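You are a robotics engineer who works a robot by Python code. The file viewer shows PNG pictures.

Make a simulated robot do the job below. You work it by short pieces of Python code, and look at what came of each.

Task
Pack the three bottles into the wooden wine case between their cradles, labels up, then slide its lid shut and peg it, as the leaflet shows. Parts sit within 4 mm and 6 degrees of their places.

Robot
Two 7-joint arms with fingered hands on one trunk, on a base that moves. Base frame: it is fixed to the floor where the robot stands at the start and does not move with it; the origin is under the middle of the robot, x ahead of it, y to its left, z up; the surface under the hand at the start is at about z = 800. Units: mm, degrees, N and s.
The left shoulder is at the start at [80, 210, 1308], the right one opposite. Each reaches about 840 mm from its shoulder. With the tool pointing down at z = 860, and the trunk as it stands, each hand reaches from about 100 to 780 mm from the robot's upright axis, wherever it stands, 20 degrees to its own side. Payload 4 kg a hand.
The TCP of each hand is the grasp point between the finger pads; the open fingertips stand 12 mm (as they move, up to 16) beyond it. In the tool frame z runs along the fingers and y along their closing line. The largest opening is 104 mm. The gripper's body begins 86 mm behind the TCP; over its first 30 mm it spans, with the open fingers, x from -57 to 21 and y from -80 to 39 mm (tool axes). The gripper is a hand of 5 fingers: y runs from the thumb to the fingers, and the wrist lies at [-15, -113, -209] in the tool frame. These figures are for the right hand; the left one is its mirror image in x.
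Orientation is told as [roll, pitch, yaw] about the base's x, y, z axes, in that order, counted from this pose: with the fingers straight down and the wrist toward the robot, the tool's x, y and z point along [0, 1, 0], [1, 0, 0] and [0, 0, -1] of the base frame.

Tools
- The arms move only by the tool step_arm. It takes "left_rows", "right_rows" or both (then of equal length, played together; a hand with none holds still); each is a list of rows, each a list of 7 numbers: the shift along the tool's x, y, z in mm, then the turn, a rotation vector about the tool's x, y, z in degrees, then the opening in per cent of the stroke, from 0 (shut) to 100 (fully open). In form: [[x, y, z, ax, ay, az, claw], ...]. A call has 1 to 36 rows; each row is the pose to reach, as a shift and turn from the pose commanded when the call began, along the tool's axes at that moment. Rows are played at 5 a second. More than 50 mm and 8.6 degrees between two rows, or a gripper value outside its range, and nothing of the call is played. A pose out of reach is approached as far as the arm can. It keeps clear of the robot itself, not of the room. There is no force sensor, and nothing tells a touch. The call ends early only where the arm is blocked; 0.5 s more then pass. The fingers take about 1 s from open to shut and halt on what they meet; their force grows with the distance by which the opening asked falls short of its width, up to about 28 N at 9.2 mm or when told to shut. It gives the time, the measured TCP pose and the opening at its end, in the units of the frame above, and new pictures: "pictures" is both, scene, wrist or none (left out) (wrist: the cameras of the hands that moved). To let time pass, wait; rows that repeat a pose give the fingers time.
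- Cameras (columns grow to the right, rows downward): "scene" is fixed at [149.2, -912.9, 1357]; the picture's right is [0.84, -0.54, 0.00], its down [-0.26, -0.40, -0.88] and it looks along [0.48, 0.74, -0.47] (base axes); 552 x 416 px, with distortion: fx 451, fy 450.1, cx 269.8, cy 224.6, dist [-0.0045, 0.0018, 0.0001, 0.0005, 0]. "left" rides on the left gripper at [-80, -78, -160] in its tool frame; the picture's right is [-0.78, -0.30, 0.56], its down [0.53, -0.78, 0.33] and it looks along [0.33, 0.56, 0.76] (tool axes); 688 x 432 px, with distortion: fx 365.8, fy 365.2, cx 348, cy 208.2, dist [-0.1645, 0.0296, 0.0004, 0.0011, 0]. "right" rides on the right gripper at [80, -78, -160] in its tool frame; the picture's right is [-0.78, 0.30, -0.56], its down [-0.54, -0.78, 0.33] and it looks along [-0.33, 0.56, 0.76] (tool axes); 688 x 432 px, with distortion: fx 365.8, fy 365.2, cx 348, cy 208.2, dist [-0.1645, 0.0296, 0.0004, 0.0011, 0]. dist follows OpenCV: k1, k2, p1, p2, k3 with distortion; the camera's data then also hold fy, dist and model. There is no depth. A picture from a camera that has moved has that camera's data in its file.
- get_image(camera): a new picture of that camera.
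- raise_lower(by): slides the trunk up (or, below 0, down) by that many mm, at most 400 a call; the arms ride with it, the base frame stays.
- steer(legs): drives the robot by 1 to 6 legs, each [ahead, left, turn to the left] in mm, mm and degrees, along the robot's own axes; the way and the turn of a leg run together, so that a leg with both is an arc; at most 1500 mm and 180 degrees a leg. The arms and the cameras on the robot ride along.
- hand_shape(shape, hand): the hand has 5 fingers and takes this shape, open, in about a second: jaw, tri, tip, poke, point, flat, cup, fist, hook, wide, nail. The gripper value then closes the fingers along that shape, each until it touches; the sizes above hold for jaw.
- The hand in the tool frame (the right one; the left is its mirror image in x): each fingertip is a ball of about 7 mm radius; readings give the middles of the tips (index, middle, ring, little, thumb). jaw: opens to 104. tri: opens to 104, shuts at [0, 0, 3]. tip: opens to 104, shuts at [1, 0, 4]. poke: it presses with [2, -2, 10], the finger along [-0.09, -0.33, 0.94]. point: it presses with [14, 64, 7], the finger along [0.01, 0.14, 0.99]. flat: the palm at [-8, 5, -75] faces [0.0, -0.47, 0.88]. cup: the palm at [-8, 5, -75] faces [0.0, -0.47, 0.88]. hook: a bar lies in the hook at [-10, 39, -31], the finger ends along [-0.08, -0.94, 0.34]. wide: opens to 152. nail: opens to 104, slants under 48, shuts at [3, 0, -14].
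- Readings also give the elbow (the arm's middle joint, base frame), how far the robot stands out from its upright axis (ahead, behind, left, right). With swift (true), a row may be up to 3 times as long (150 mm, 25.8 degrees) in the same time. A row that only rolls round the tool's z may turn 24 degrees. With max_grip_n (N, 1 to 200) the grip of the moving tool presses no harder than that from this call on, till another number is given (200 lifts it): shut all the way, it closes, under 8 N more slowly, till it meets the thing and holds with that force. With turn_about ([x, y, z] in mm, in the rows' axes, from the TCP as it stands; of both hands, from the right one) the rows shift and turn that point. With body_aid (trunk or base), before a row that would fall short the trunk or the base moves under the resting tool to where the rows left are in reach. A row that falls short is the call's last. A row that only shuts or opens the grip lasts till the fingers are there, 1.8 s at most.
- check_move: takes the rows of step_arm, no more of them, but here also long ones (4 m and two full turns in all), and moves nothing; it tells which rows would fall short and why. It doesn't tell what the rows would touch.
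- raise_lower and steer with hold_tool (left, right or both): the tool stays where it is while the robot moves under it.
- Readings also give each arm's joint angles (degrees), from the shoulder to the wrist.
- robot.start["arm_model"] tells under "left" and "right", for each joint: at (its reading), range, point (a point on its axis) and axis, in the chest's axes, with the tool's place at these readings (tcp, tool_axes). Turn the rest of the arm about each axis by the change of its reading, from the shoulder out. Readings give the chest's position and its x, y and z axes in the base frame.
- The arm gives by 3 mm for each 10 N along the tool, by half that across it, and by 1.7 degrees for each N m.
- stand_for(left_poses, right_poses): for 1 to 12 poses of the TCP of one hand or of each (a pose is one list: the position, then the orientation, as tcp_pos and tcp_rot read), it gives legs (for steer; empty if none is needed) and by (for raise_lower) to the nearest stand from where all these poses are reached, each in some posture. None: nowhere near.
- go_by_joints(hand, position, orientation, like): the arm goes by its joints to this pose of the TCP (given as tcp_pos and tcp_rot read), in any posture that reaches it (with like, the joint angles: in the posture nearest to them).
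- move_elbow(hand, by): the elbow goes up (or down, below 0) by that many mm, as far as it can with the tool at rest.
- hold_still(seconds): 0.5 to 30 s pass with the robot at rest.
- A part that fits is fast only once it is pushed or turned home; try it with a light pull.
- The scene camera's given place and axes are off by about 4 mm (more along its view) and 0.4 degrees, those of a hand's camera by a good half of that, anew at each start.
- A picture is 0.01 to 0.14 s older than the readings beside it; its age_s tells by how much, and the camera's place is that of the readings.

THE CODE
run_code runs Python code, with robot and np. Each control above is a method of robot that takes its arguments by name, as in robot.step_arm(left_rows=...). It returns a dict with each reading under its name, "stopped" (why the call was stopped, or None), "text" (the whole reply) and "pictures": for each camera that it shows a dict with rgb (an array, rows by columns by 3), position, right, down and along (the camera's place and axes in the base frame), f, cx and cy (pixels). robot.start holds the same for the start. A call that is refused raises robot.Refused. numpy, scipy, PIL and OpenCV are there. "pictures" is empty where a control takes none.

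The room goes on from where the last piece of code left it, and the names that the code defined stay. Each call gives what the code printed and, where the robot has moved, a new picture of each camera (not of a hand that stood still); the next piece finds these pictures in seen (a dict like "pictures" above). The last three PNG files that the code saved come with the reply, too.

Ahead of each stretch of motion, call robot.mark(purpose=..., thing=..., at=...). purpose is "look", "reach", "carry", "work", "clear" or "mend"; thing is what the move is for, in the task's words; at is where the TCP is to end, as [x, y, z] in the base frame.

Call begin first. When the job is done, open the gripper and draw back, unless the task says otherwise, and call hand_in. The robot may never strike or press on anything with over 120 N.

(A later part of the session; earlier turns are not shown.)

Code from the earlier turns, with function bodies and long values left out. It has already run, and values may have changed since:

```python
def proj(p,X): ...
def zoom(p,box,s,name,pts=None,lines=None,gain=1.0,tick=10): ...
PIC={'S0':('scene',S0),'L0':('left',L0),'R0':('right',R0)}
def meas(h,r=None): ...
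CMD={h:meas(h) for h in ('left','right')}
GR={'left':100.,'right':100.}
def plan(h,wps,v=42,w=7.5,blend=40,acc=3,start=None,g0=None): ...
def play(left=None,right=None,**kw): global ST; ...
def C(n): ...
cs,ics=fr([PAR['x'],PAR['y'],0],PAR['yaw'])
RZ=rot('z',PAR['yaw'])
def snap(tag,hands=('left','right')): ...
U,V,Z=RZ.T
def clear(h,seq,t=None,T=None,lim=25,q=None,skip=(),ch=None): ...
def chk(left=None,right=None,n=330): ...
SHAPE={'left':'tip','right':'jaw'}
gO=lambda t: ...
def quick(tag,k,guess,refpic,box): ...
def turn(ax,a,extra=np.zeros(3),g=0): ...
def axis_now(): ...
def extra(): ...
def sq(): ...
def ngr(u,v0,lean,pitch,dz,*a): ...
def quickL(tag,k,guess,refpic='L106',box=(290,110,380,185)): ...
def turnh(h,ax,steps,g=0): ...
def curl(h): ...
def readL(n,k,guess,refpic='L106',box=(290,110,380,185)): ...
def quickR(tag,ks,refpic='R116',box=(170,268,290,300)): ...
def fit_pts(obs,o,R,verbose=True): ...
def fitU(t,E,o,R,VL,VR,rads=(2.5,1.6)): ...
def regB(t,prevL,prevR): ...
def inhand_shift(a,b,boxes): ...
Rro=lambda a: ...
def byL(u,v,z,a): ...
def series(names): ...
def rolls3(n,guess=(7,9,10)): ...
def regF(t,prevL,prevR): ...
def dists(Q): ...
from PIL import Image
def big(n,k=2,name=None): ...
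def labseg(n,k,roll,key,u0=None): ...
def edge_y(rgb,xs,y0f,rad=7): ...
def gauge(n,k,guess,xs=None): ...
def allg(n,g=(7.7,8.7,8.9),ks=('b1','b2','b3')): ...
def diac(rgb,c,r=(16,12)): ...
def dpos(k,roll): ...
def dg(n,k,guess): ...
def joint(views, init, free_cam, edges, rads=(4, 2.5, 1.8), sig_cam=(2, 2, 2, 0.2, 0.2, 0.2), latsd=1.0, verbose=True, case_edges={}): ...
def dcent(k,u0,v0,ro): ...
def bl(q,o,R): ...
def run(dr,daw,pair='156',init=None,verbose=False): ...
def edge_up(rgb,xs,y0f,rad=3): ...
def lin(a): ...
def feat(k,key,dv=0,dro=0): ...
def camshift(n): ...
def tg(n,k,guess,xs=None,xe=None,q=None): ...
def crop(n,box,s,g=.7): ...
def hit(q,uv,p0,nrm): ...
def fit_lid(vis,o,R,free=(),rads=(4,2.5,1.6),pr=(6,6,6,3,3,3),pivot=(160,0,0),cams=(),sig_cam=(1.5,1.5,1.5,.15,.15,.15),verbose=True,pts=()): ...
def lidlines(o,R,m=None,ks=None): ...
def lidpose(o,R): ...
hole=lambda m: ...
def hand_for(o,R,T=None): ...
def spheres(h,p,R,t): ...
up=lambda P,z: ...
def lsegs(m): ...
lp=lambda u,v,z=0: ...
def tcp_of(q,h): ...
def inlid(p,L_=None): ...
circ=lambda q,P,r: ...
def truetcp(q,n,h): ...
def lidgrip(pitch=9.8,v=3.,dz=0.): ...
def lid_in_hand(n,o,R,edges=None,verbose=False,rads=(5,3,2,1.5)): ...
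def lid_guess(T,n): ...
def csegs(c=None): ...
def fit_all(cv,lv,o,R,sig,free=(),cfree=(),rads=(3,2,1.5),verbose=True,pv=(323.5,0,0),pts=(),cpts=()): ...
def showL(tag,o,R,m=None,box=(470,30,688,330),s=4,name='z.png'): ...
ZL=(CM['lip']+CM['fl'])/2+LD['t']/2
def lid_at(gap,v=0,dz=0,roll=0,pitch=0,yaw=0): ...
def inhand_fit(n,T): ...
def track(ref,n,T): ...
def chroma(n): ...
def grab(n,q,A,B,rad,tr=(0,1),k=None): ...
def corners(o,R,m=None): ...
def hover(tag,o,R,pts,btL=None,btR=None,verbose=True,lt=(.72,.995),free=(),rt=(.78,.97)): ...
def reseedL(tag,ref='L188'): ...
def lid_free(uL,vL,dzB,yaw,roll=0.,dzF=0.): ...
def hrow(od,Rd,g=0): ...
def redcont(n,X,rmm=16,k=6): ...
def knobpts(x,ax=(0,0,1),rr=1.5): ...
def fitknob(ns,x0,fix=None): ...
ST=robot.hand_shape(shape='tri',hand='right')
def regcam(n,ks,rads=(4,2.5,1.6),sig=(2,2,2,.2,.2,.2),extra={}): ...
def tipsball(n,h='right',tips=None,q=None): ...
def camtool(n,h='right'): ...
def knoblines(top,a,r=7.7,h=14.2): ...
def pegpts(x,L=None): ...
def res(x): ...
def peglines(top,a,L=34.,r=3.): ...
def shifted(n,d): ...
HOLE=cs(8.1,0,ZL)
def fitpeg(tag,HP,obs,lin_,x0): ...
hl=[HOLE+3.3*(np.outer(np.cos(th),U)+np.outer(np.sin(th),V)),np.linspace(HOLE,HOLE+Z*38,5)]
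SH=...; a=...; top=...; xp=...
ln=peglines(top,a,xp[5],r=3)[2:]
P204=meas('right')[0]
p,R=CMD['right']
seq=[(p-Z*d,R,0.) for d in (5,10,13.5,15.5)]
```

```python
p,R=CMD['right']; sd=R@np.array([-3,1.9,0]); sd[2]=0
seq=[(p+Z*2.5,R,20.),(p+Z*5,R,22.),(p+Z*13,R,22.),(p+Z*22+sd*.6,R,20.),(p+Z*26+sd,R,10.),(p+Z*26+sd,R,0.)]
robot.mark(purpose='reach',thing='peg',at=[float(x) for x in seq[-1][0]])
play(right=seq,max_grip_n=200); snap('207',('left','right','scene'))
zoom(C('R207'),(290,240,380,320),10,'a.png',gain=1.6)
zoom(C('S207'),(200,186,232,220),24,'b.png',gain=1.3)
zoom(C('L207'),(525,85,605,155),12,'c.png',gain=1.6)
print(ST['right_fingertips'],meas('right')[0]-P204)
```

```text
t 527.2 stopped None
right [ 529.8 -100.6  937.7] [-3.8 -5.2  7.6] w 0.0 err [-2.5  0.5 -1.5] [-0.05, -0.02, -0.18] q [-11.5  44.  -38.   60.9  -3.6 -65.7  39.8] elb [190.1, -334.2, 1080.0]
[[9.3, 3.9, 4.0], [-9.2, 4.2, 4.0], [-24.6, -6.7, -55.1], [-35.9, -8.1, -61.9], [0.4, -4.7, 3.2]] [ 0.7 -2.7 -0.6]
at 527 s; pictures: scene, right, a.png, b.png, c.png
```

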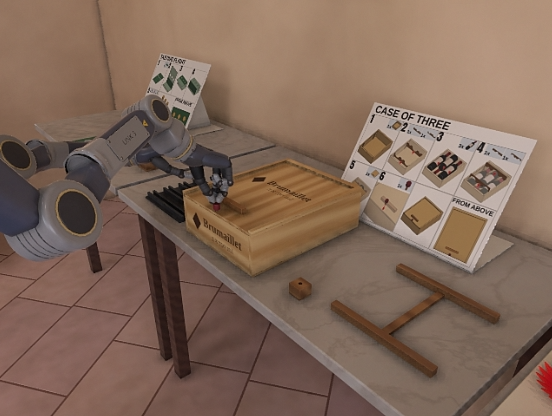

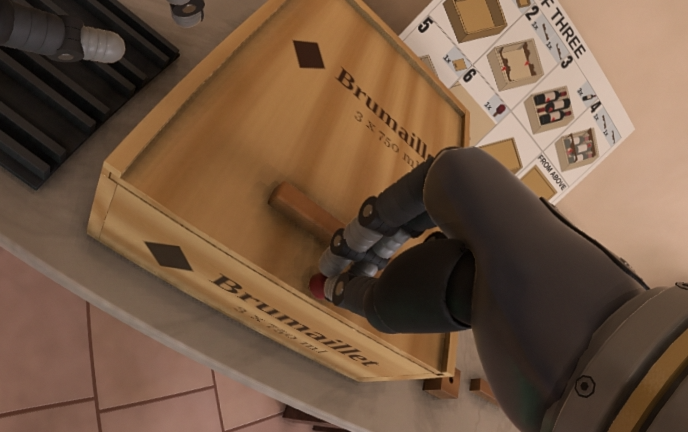

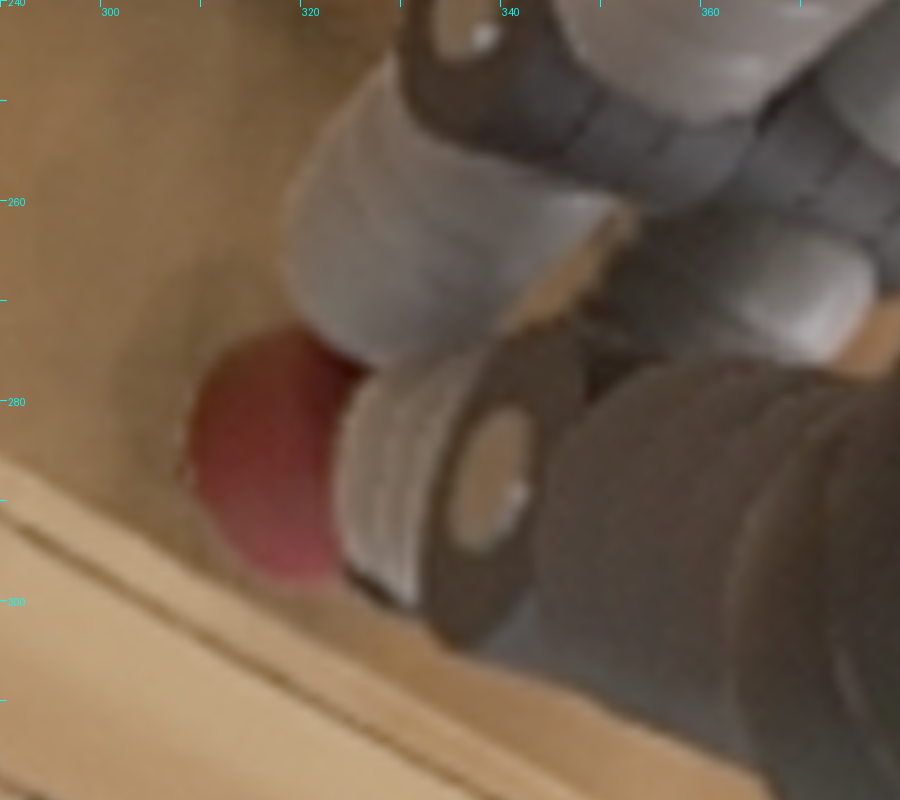

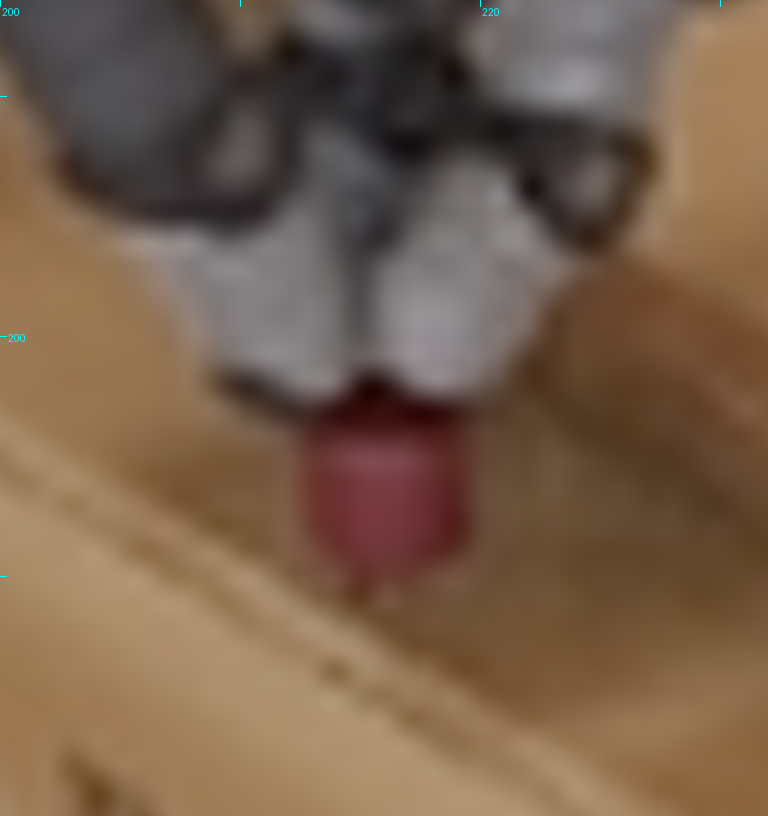

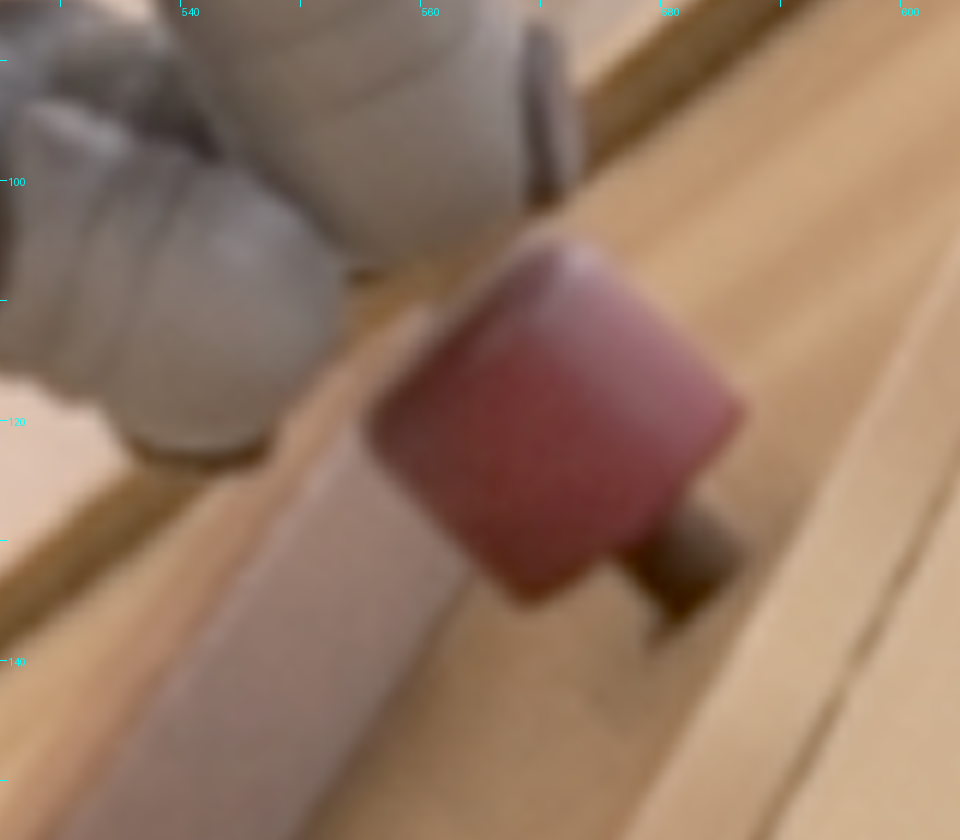

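```python
reseedL('207')
SH={'L207':np.array((583.4,134.3))-proj(C('L207'),HOLE[None])[0],'S207':np.array((216.3,210.6))-proj(C('S207'),HOLE[None])[0]}
print(SH)
q=shifted('L207',SH['L207'])
# knob corners in the left picture: top-front, top-back, bottom-back, bottom-front
for nm,uv in (('top mid',(563.3,112)),('bottom mid',(578.3,127.8))):
    X=hit(q,uv,HOLE,(HOLE-q['position'])*[1,1,0]); print(nm,((X-HOLE)@RZ).round(1))
p,R=meas('right'); print([( (p+R@np.array(t)-HOLE)@RZ).round(1).tolist() for t in ST['right_fingertips']])
zoom(q,(525,85,605,155),12,'a.png',gain=1.6,lines=hl+knoblines(HOLE+Z*19.5,Z,h=14))
best=[]
for n in PIC:
    if n[0] in 'LR':
        c=C(n); best.append((np.linalg.norm(np.array([915,-260,850])-c['position']),n))
print(sorted(best)[:12])
zoom(C('R197'),(380,0,500,70),8,'b.png',gain=1.2)
zoom(C('S196'),(365,185,460,240),10,'c.png',gain=1.0)
```

```text
{'L207': array([0.2, 1.3]), 'S207': array([ 0.2, -0.2])}
top mid [-0.9 -0.6 18.8]
bottom mid [-0.5 -0.3  5.2]
[[3.1, 11.0, 28.6], [3.3, -7.5, 29.8], [-13.0, -19.0, 88.6], [-15.0, -29.8, 96.0], [-5.6, 2.1, 29.2]]
[(np.float64(231.4081307905546), 'L17'), (np.float64(274.69648224238944), 'L23'), (np.float64(278.0121584021255), 'L16'), (np.float64(291.22265387094035), 'L15'), (np.float64(294.76221068475735), 'L22'), (np.float64(295.2661933025193), 'L14'), (np.float64(305.12893174177515), 'L10'), (np.float64(310.8669695941538), 'L12'), (np.float64(310.8714453178946), 'L11'), (np.float64(313.3504054790576), 'L13'), (np.float64(315.5962356575239), 'R33'), (np.float64(321.8990378900626), 'L9')]
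at 527 s; pictures: a.png, b.png, c.png
```

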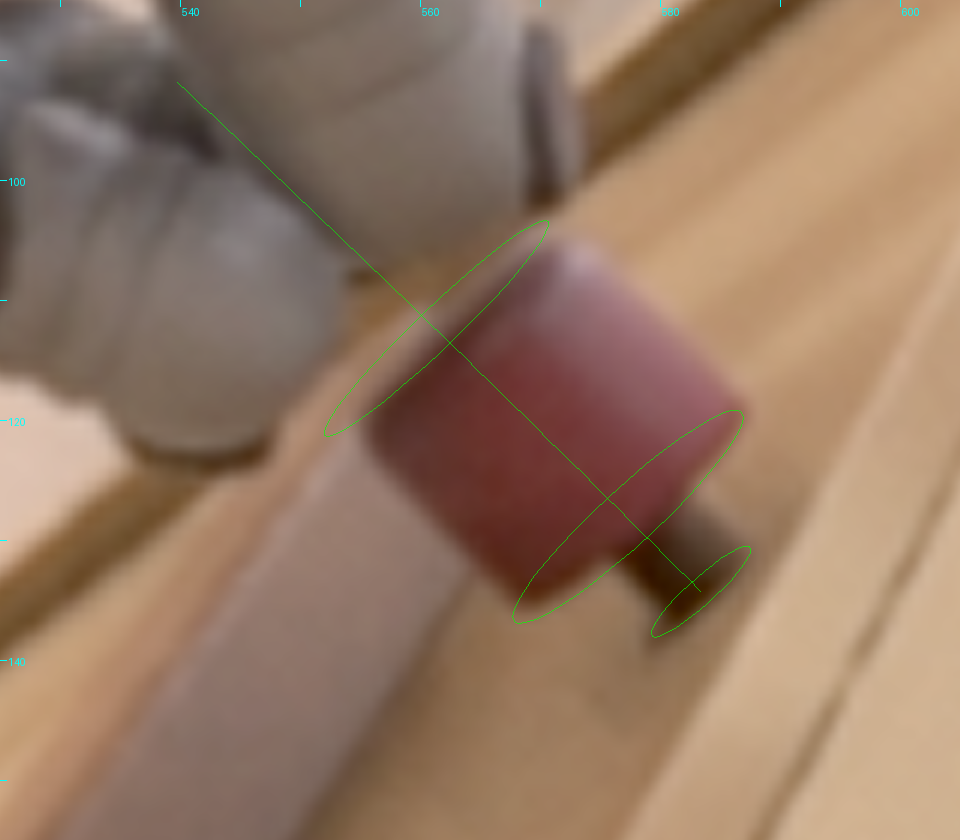

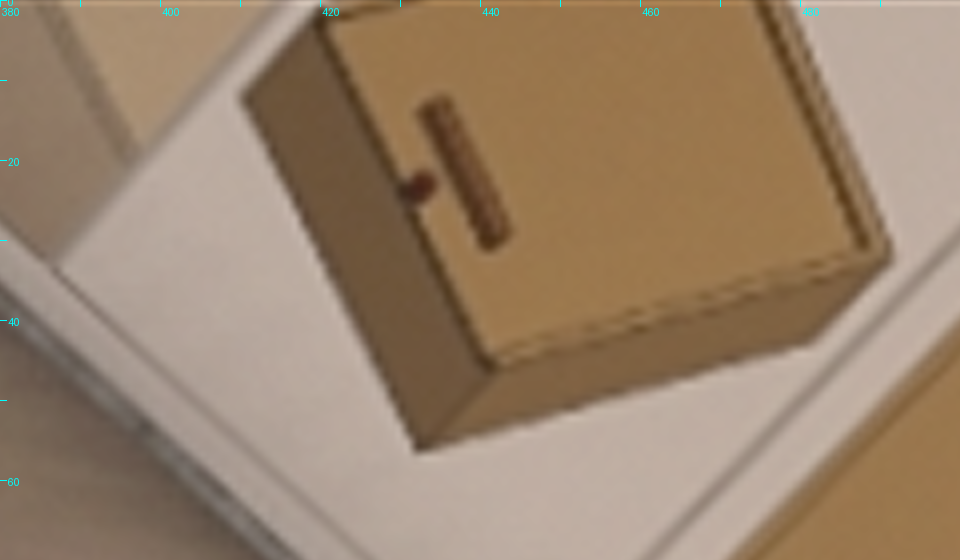

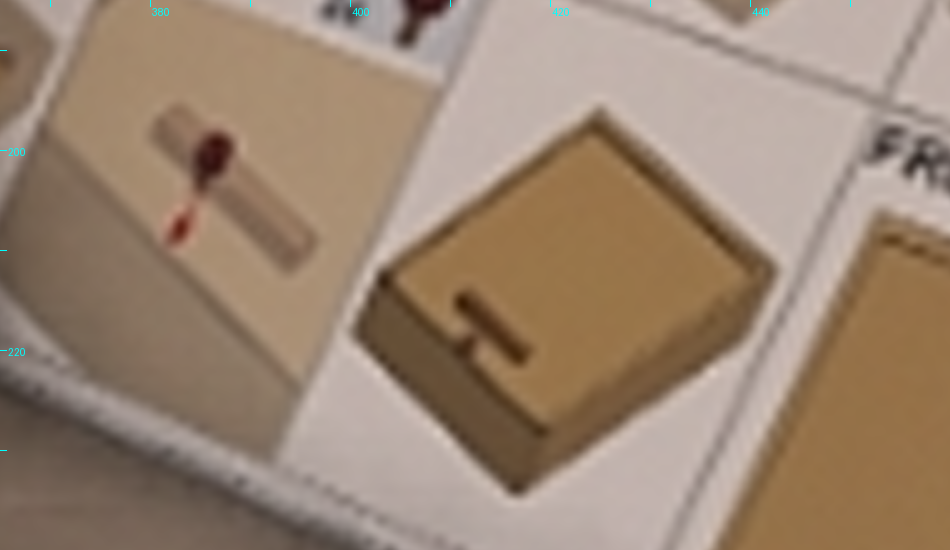

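```python
p,R=CMD['right']; p=p+U*.6
seq=[(p-Z*d,R,0.) for d in (5,11,16.5,20)]
robot.mark(purpose='work',thing='peg',at=[float(x) for x in seq[-1][0]])
play(right=seq); snap('208',('left','right','scene'))
zoom(C('R208'),(290,240,380,320),10,'a.png',gain=1.6)
zoom(C('S208'),(200,186,232,220),24,'b.png',gain=1.3)
zoom(C('L208'),(525,85,605,155),12,'c.png',gain=1.6)
print(ST['right_fingertips'],meas('right')[0]-P204)
```

```text
t 528.5 stopped None
right [531.  -99.7 926.8] [-3.6 -5.7  8. ] w 0.0 err [-1.9  1.3  7.6] [0.21, -0.49, 0.24] q [-11.2  44.1 -39.7  58.7  -3.4 -62.9  41.3] elb [192.3, -331.8, 1082.9]
[[9.8, 2.9, 3.9], [-9.7, 1.3, 3.0], [-24.9, -5.0, -64.3], [-36.0, -5.6, -69.6], [0.4, 2.6, 1.4]] [  1.9  -1.8 -11.5]
at 529 s; pictures: scene, right, a.png, b.png, c.png
```

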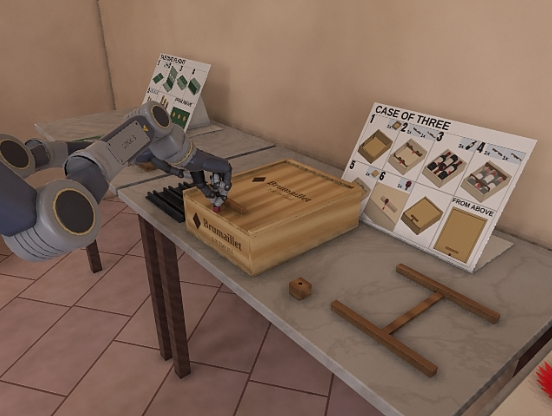

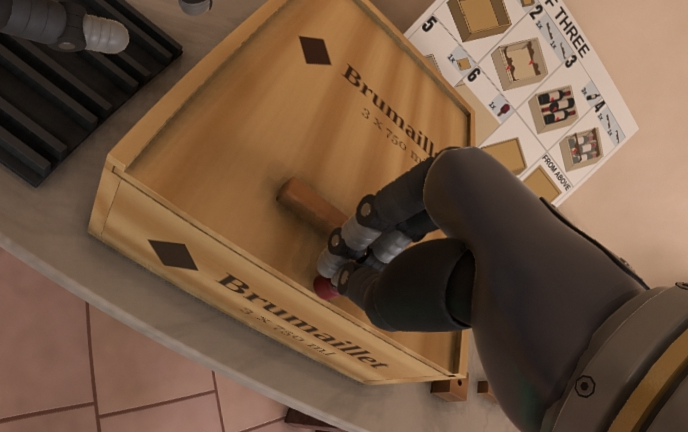

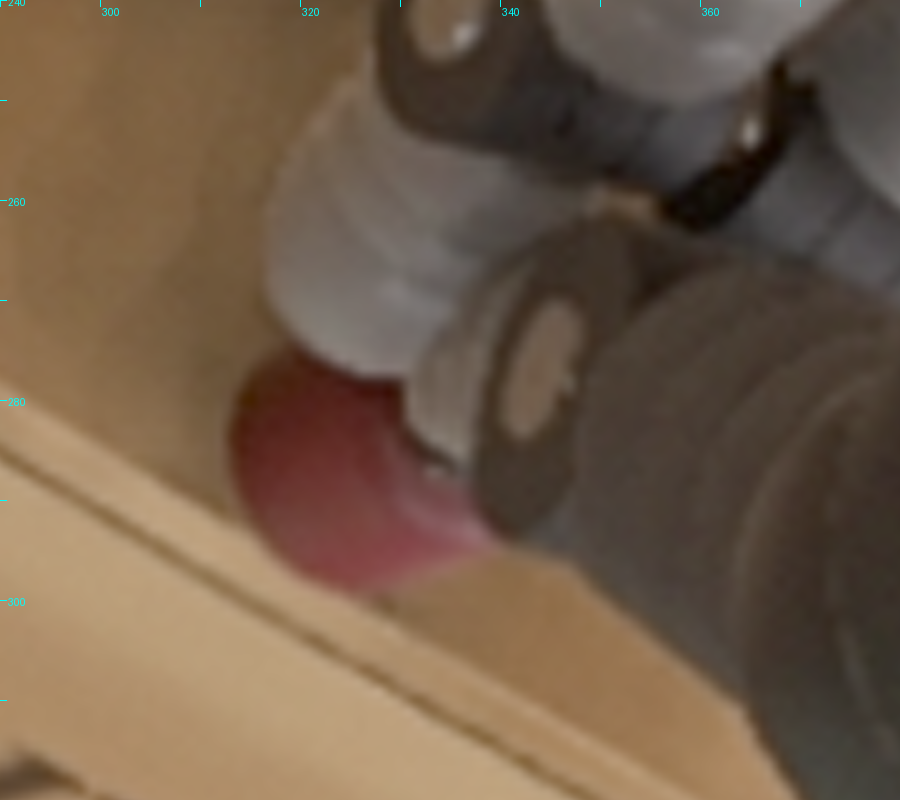

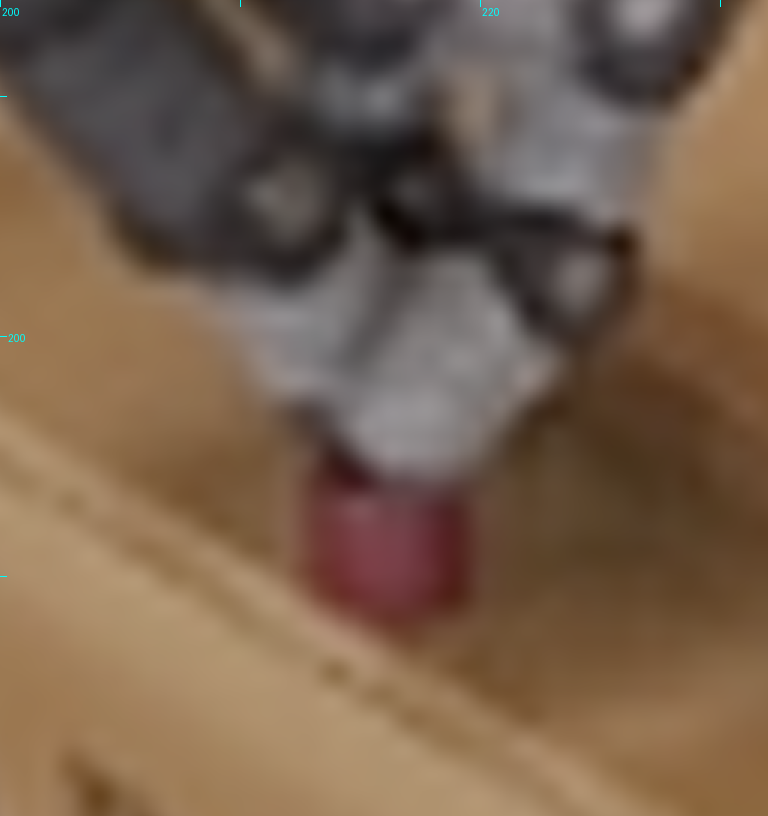

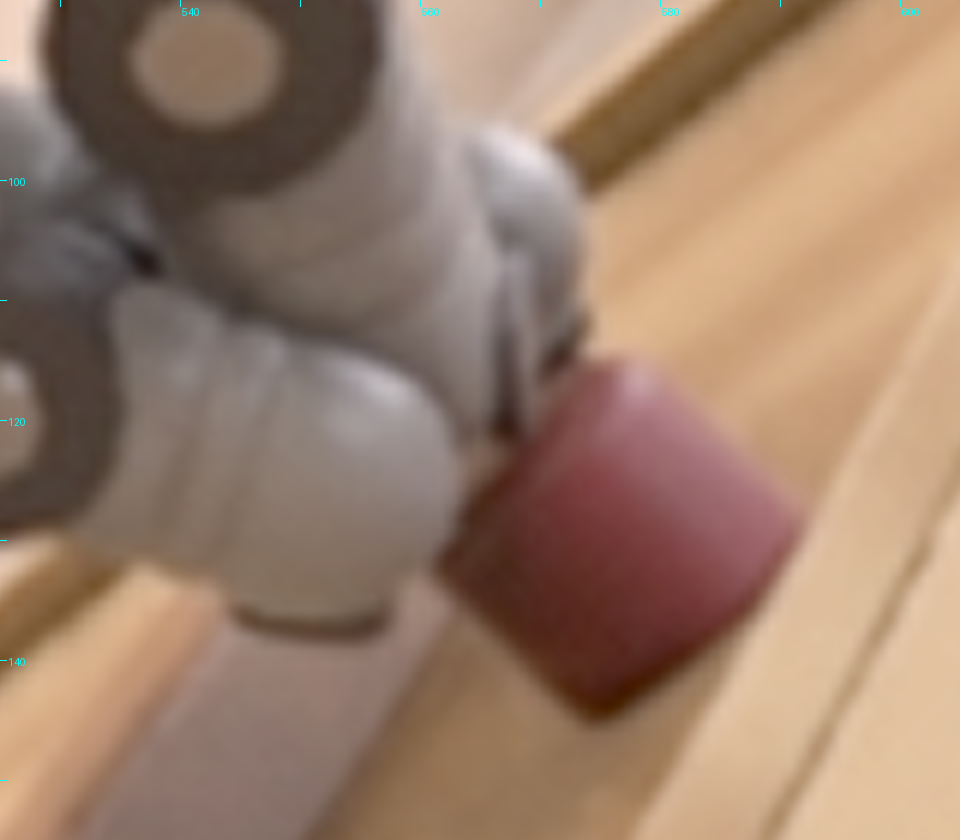

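```python
print(reseedL('207'),reseedL('208'))
q=shifted('L208',SH['L207'])
for nm,uv in (('top mid',(569.2,122.8)),('bottom mid',(583.4,136.6))):
    X=hit(q,uv,HOLE,(HOLE-q['position'])*[1,1,0]); print(nm,((X-HOLE)@RZ).round(1))
E=csegs()
zoom(q,(545,100,615,160),14,'a.png',gain=1.6,lines=knoblines(HOLE+Z*14,Z,h=14)+lidlines(cs(0,0,ZL),RZ,None,('Ft','Fb','hFb')))
zoom(C('L208'),(470,30,688,330),4,'b.png',gain=1.2,lines=[np.linspace(*E[k],20) for k in ('vFL','oL','iL','viL','lfL','iR','lipR')])
```

```text
([-2.569999933242798, 1.899999976158142], [0.009999999776482582, -0.07999999821186066]) ([-3.559999942779541, 4.78000020980835], [0.10999999940395355, 1.2300000190734863])
top mid [-0.1 -0.  12.3]
bottom mid [-0.2 -0.1 -0.2]
at 529 s; pictures: a.png, b.png
```

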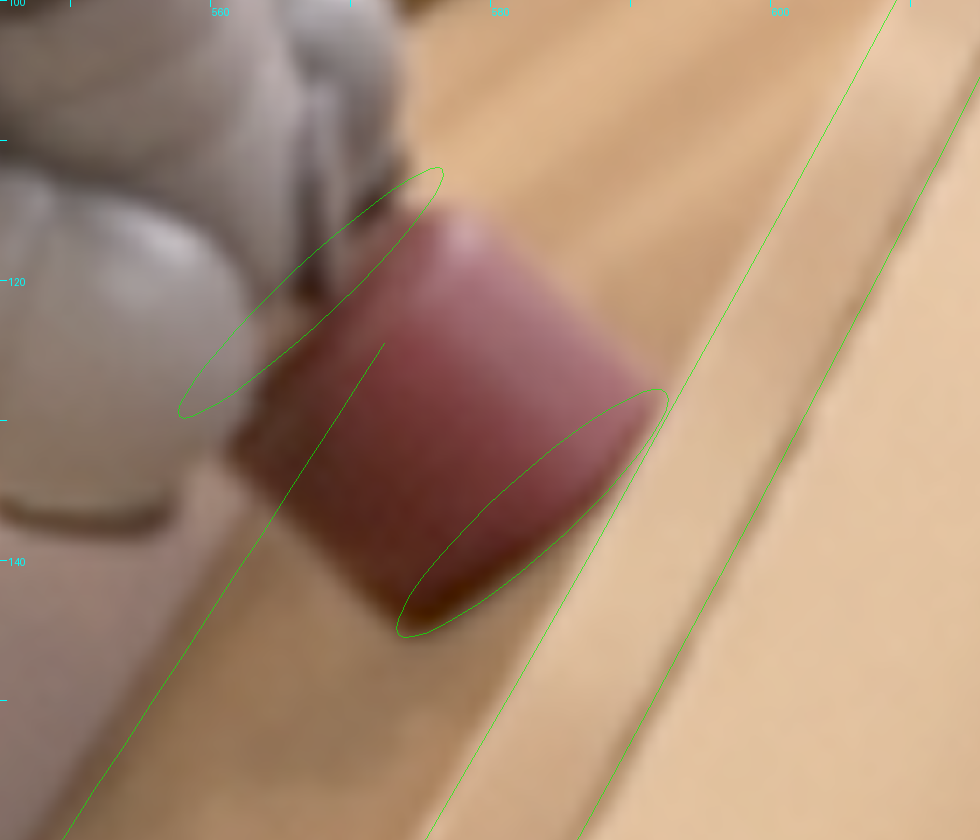

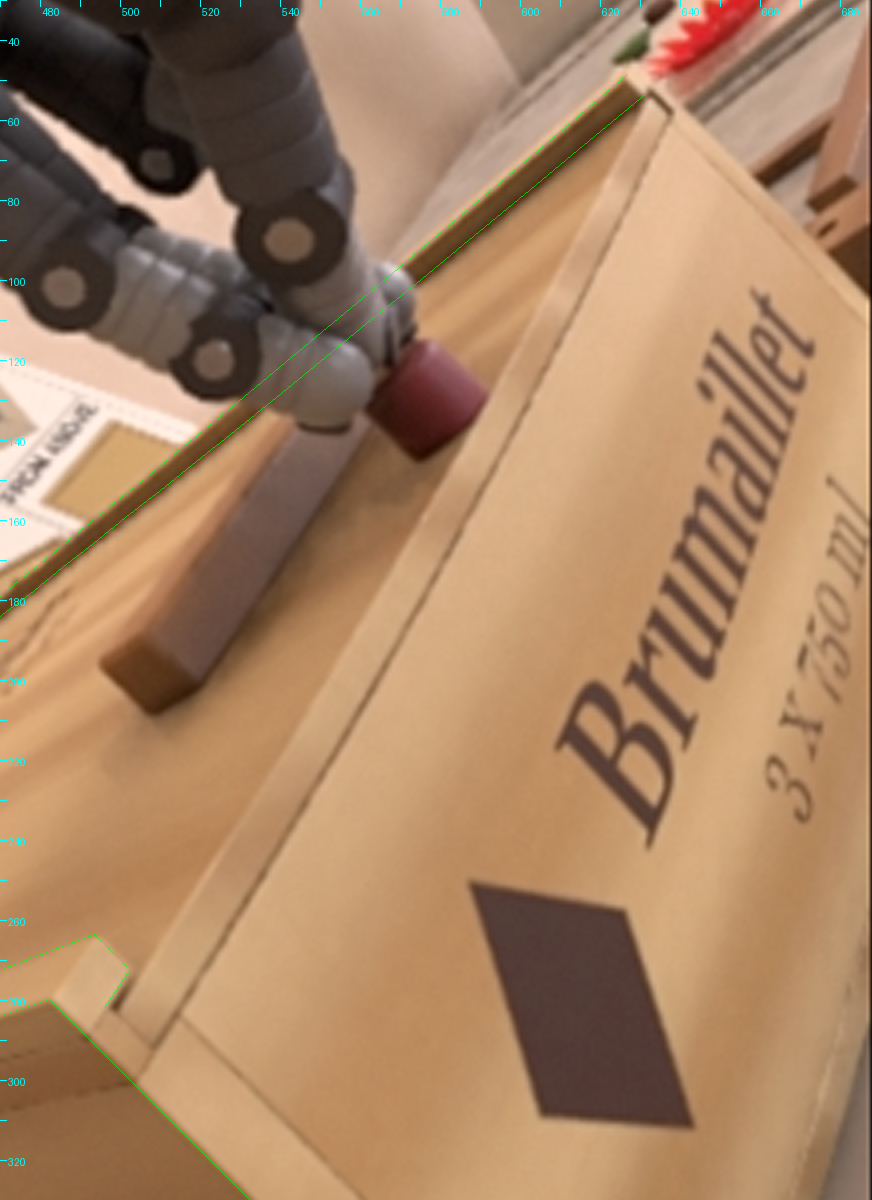

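```python
p,R=CMD['right']
up=[(p+Z*8,R,0.),(p+Z*20,R,0.),(p+Z*38,R,10.)]
er=p+np.array([-100,-90,125.])
sr=up+plan('right',[(p+Z*75+[-15,-12,0],R,35,30),(er,R,90,36)],start=(up[-1][0],R),g0=10.,blend=30,acc=1)
pl,Rl=CMD['left']; el=pl+np.array([-80,70,85.])
sl=plan('left',[(pl+[-15,15,40],Rl,50,25),(el,Rl,90,30)],blend=30,acc=2)
print(len(sr),len(sl),er,el)
chk(left=sl,right=sr)
clear('left',sl,q=np.array(ST['left_joint angles'],float),lim=60)
SHAPE['right']='jaw'; clear('right',sr[3:],q=np.array(ST['right_joint angles'],float),lim=40); SHAPE['right']='tri'
```

```text
10 7 [ 432.9 -191.  1044.2] [ 475.1  128.5 1032.4]
10 rows: every row is in reach left 
7 rows; closest: {('hand', 'wallL'): (35.8, 0), ('hand', 'wallF'): (51.2, 0), ('hand', 'upF'): (54.6, 0)}
7 rows; closest: {}
at 529 s; pictures: scene
```

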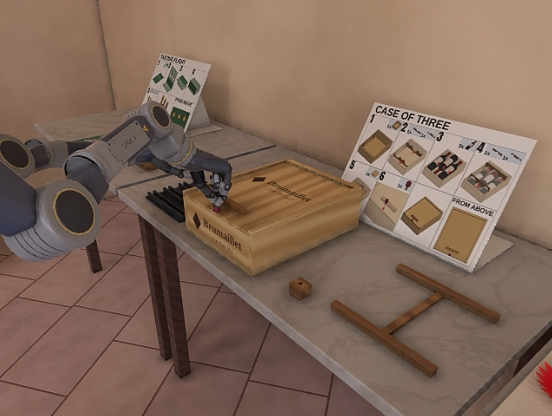

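```python
robot.mark(purpose='clear',thing='wine case',at=[float(x) for x in er])
play(left=[(pl,Rl,GR['left'])]*2+sl,right=sr); snap('209',('left','right','scene'))
big('L209',2,'a.png'); big('R209',2,'b.png'); big('S209',2,'c.png')
```

```text
t 531.6 stopped None
left [ 473.9  127.3 1032.8] [ 20.  -52.9 -52.6] w 89.8 err [-1.2 -1.2  0.4] [0.04, 0.11, -0.08] q [  -9.6   28.4   68.    79.9   65.6  -92.7 -100.8] elb [126.4, 20.6, 1038.6]
right [ 432.8 -191.  1042.5] [-3.8 -5.2  7.7] w 94.7 err [-0.1  0.  -1.7] [-0.05, -0.02, -0.08] q [  4.2  33.5 -39.8 102.6  -1.7 -92.5  27.8] elb [145.6, -383.8, 1049.9]
at 532 s; pictures: scene, right, left, a.png, b.png, c.png
```

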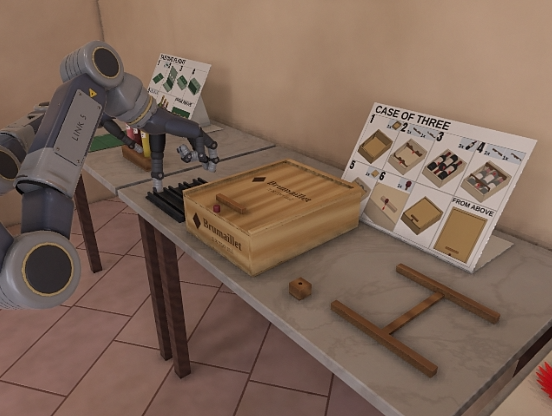

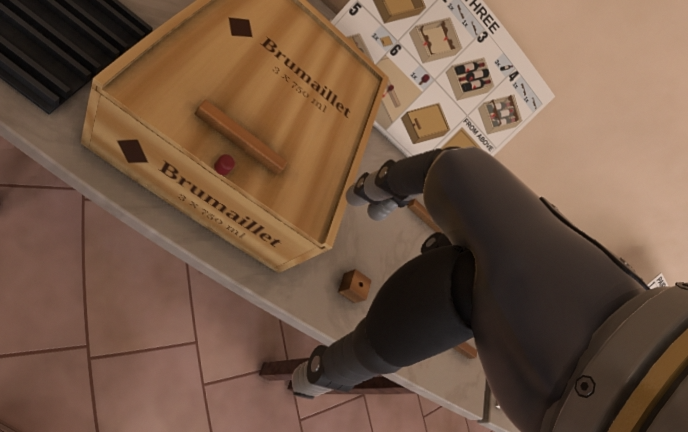

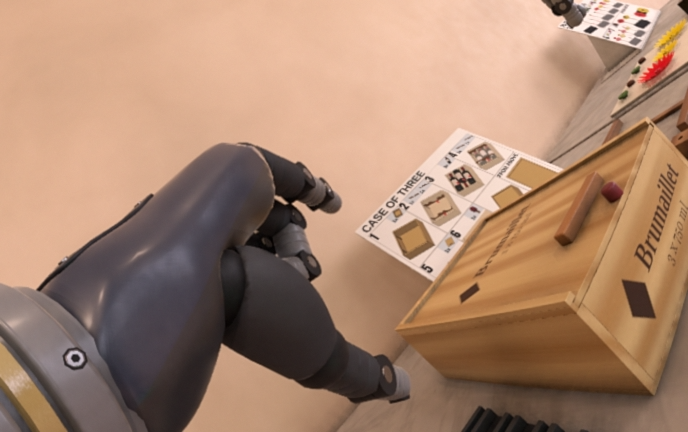

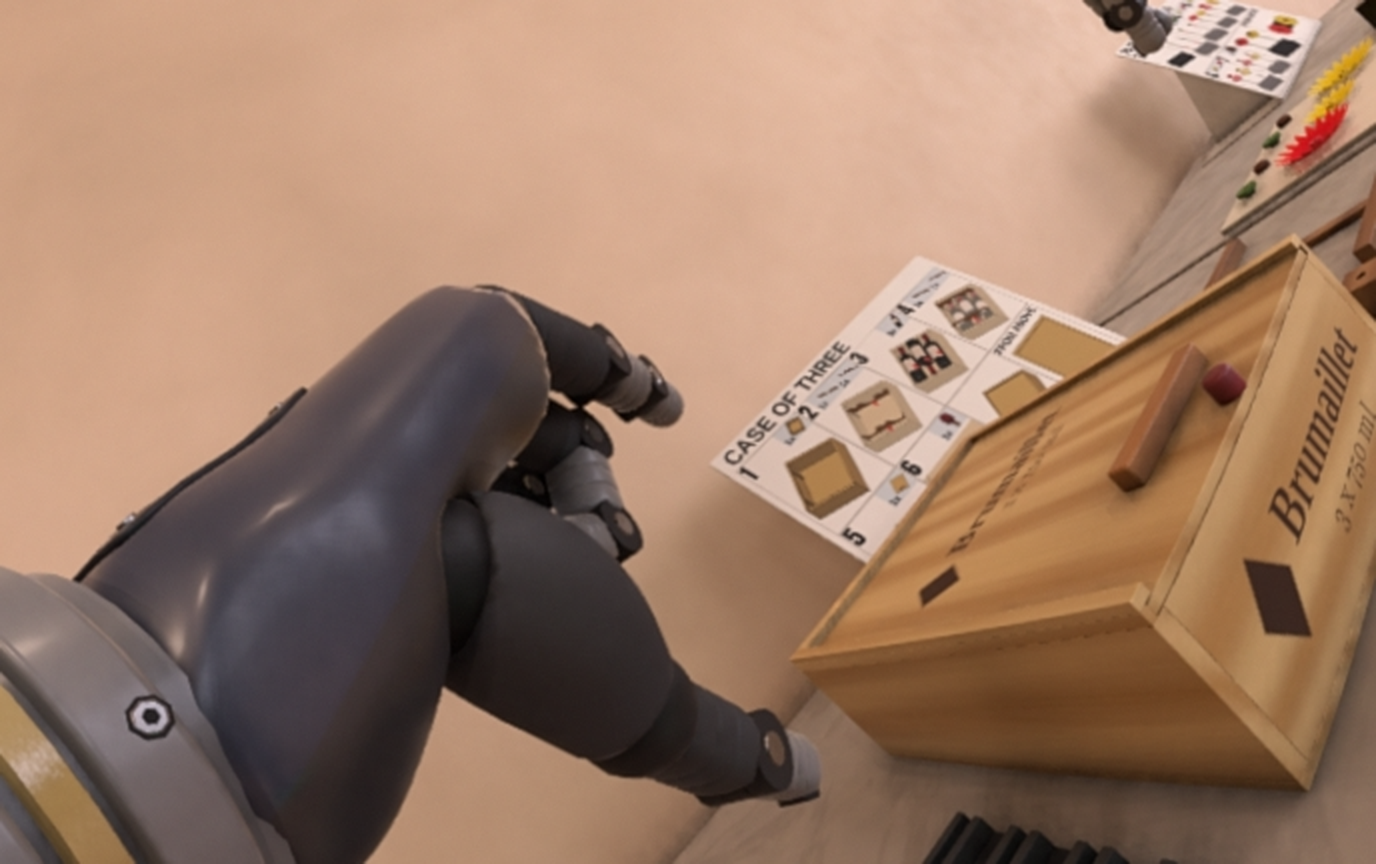

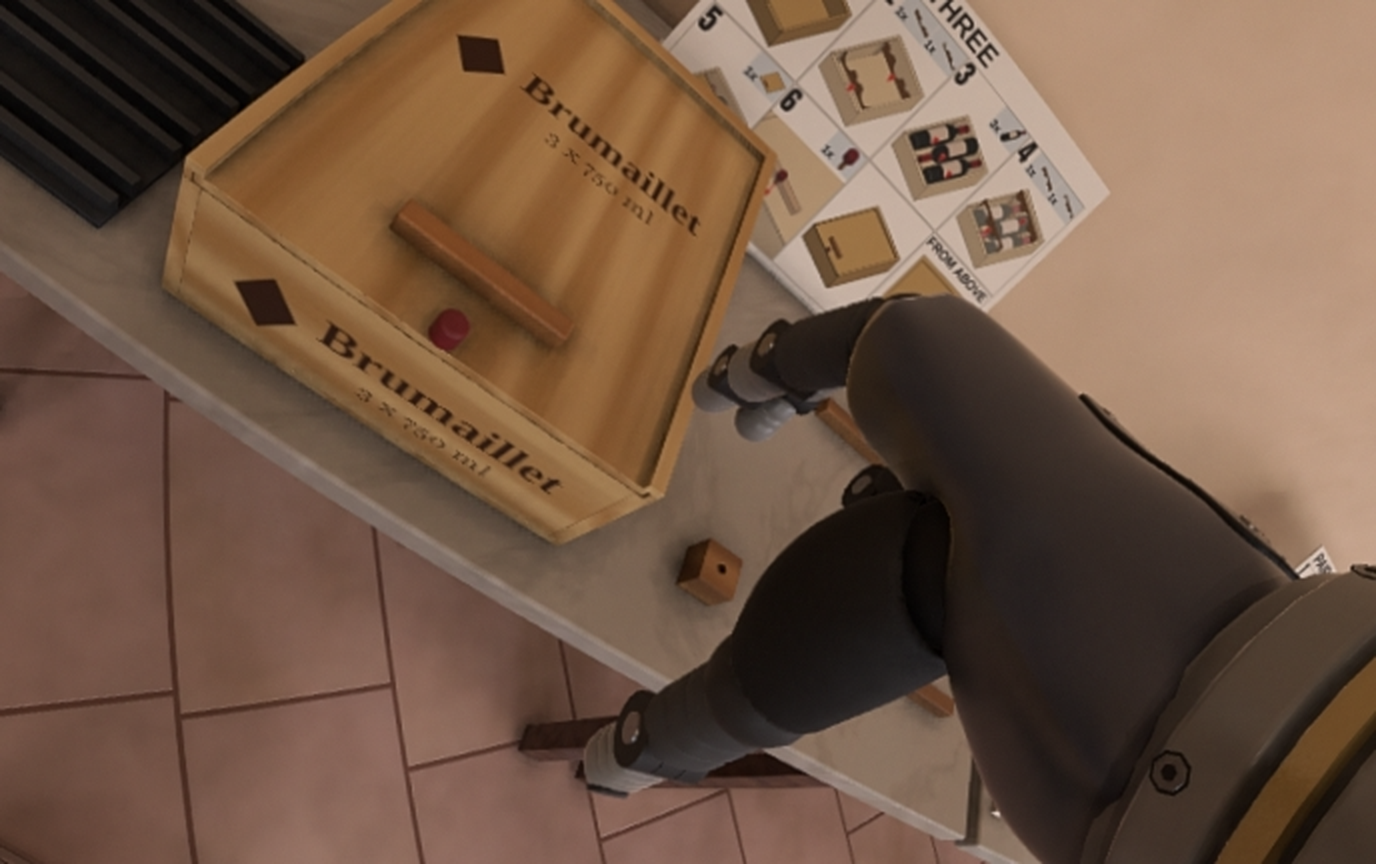

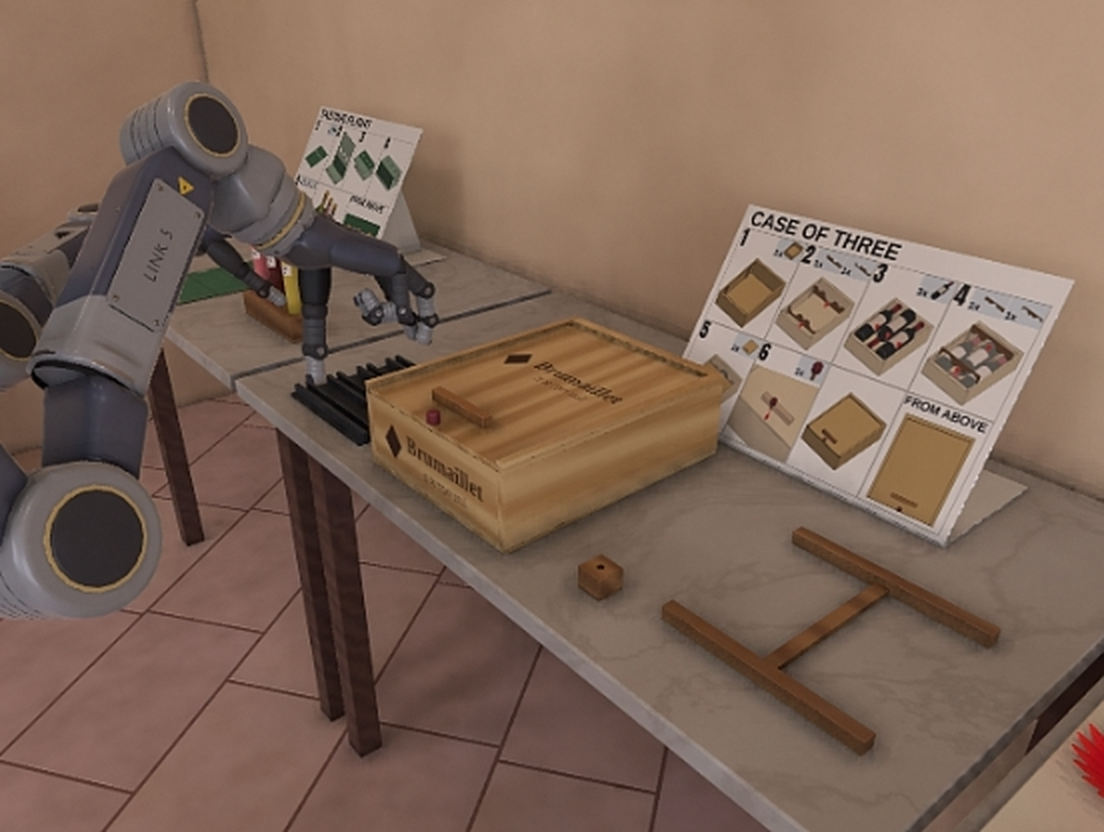

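```python
zoom(C('L209'),(580,160,645,220),13,'a.png',gain=1.3)
s0=robot.start['pictures']['scene']['rgb']; s1=PIC['S209'][1]['rgb']
Image.fromarray(np.hstack([s0,s1])).resize((1656,624),Image.LANCZOS).save('b.png')
zoom(C('R209'),(185,130,265,200),11,'c.png',gain=1.3)
```

```text
at 532 s; pictures: a.png, b.png, c.png
```

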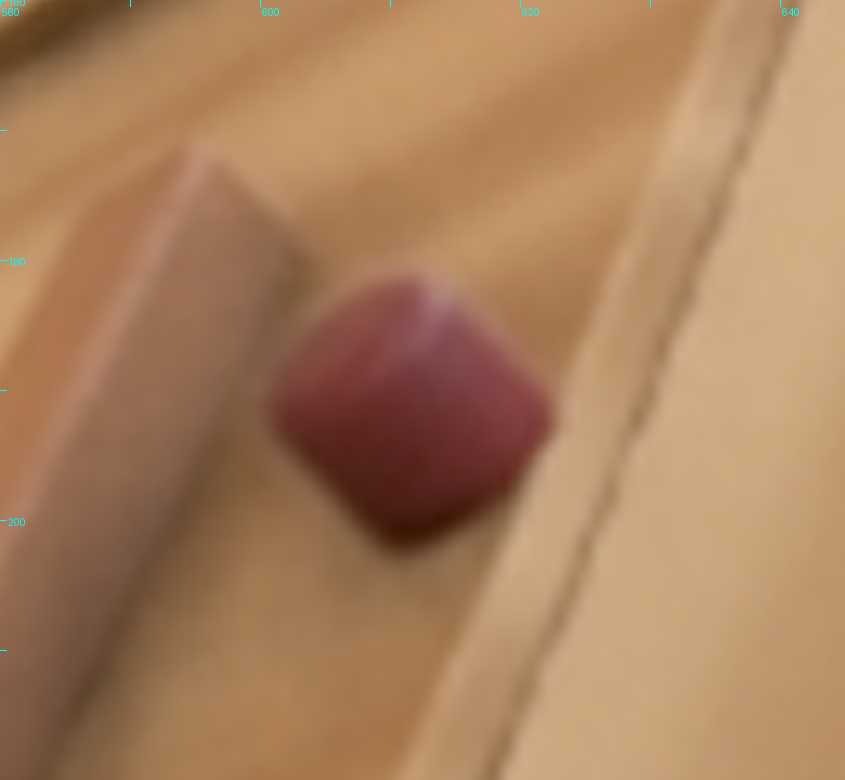

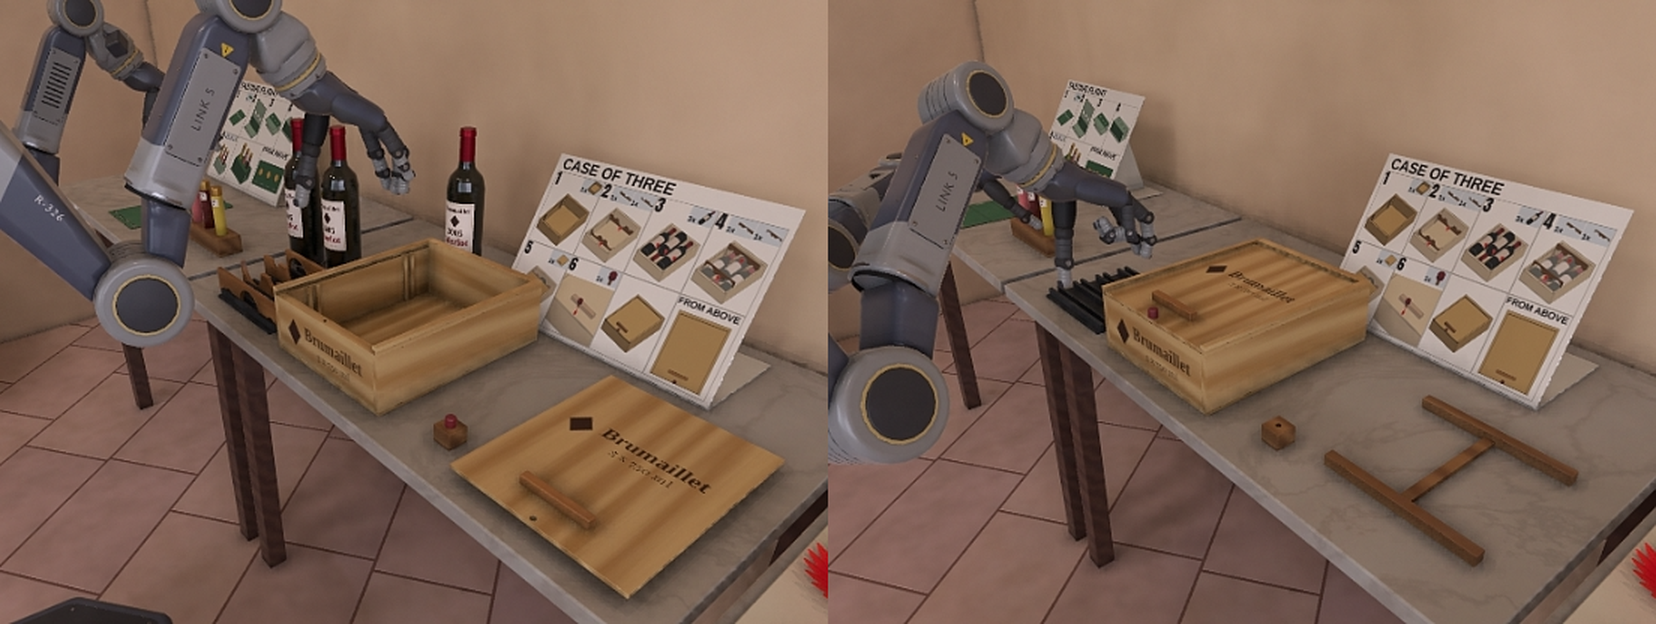

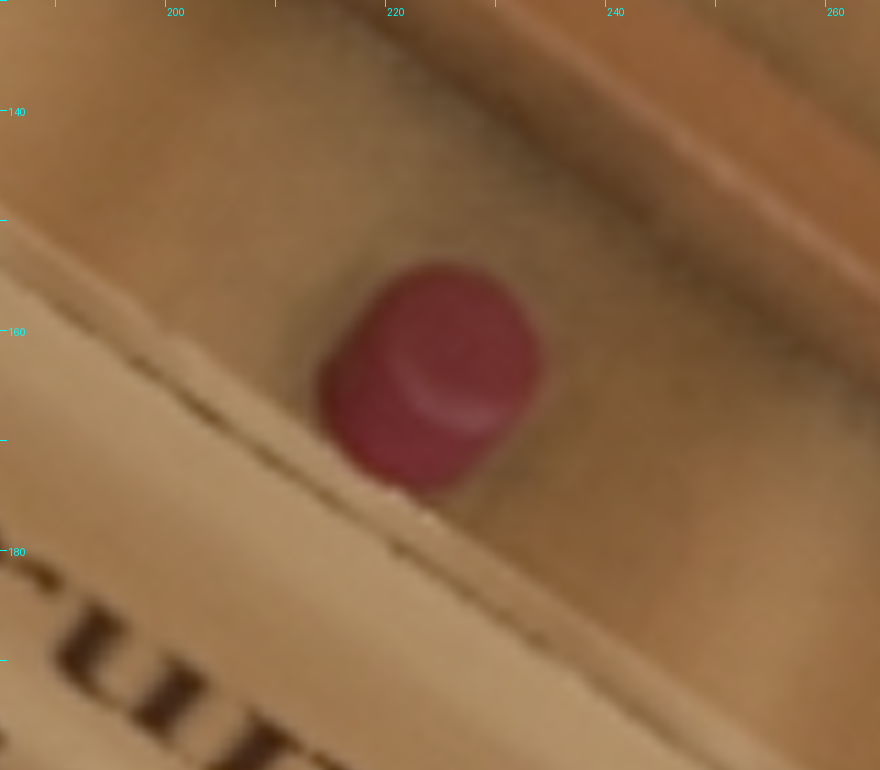

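Request:
hand_in()

```text
Handed in.
```

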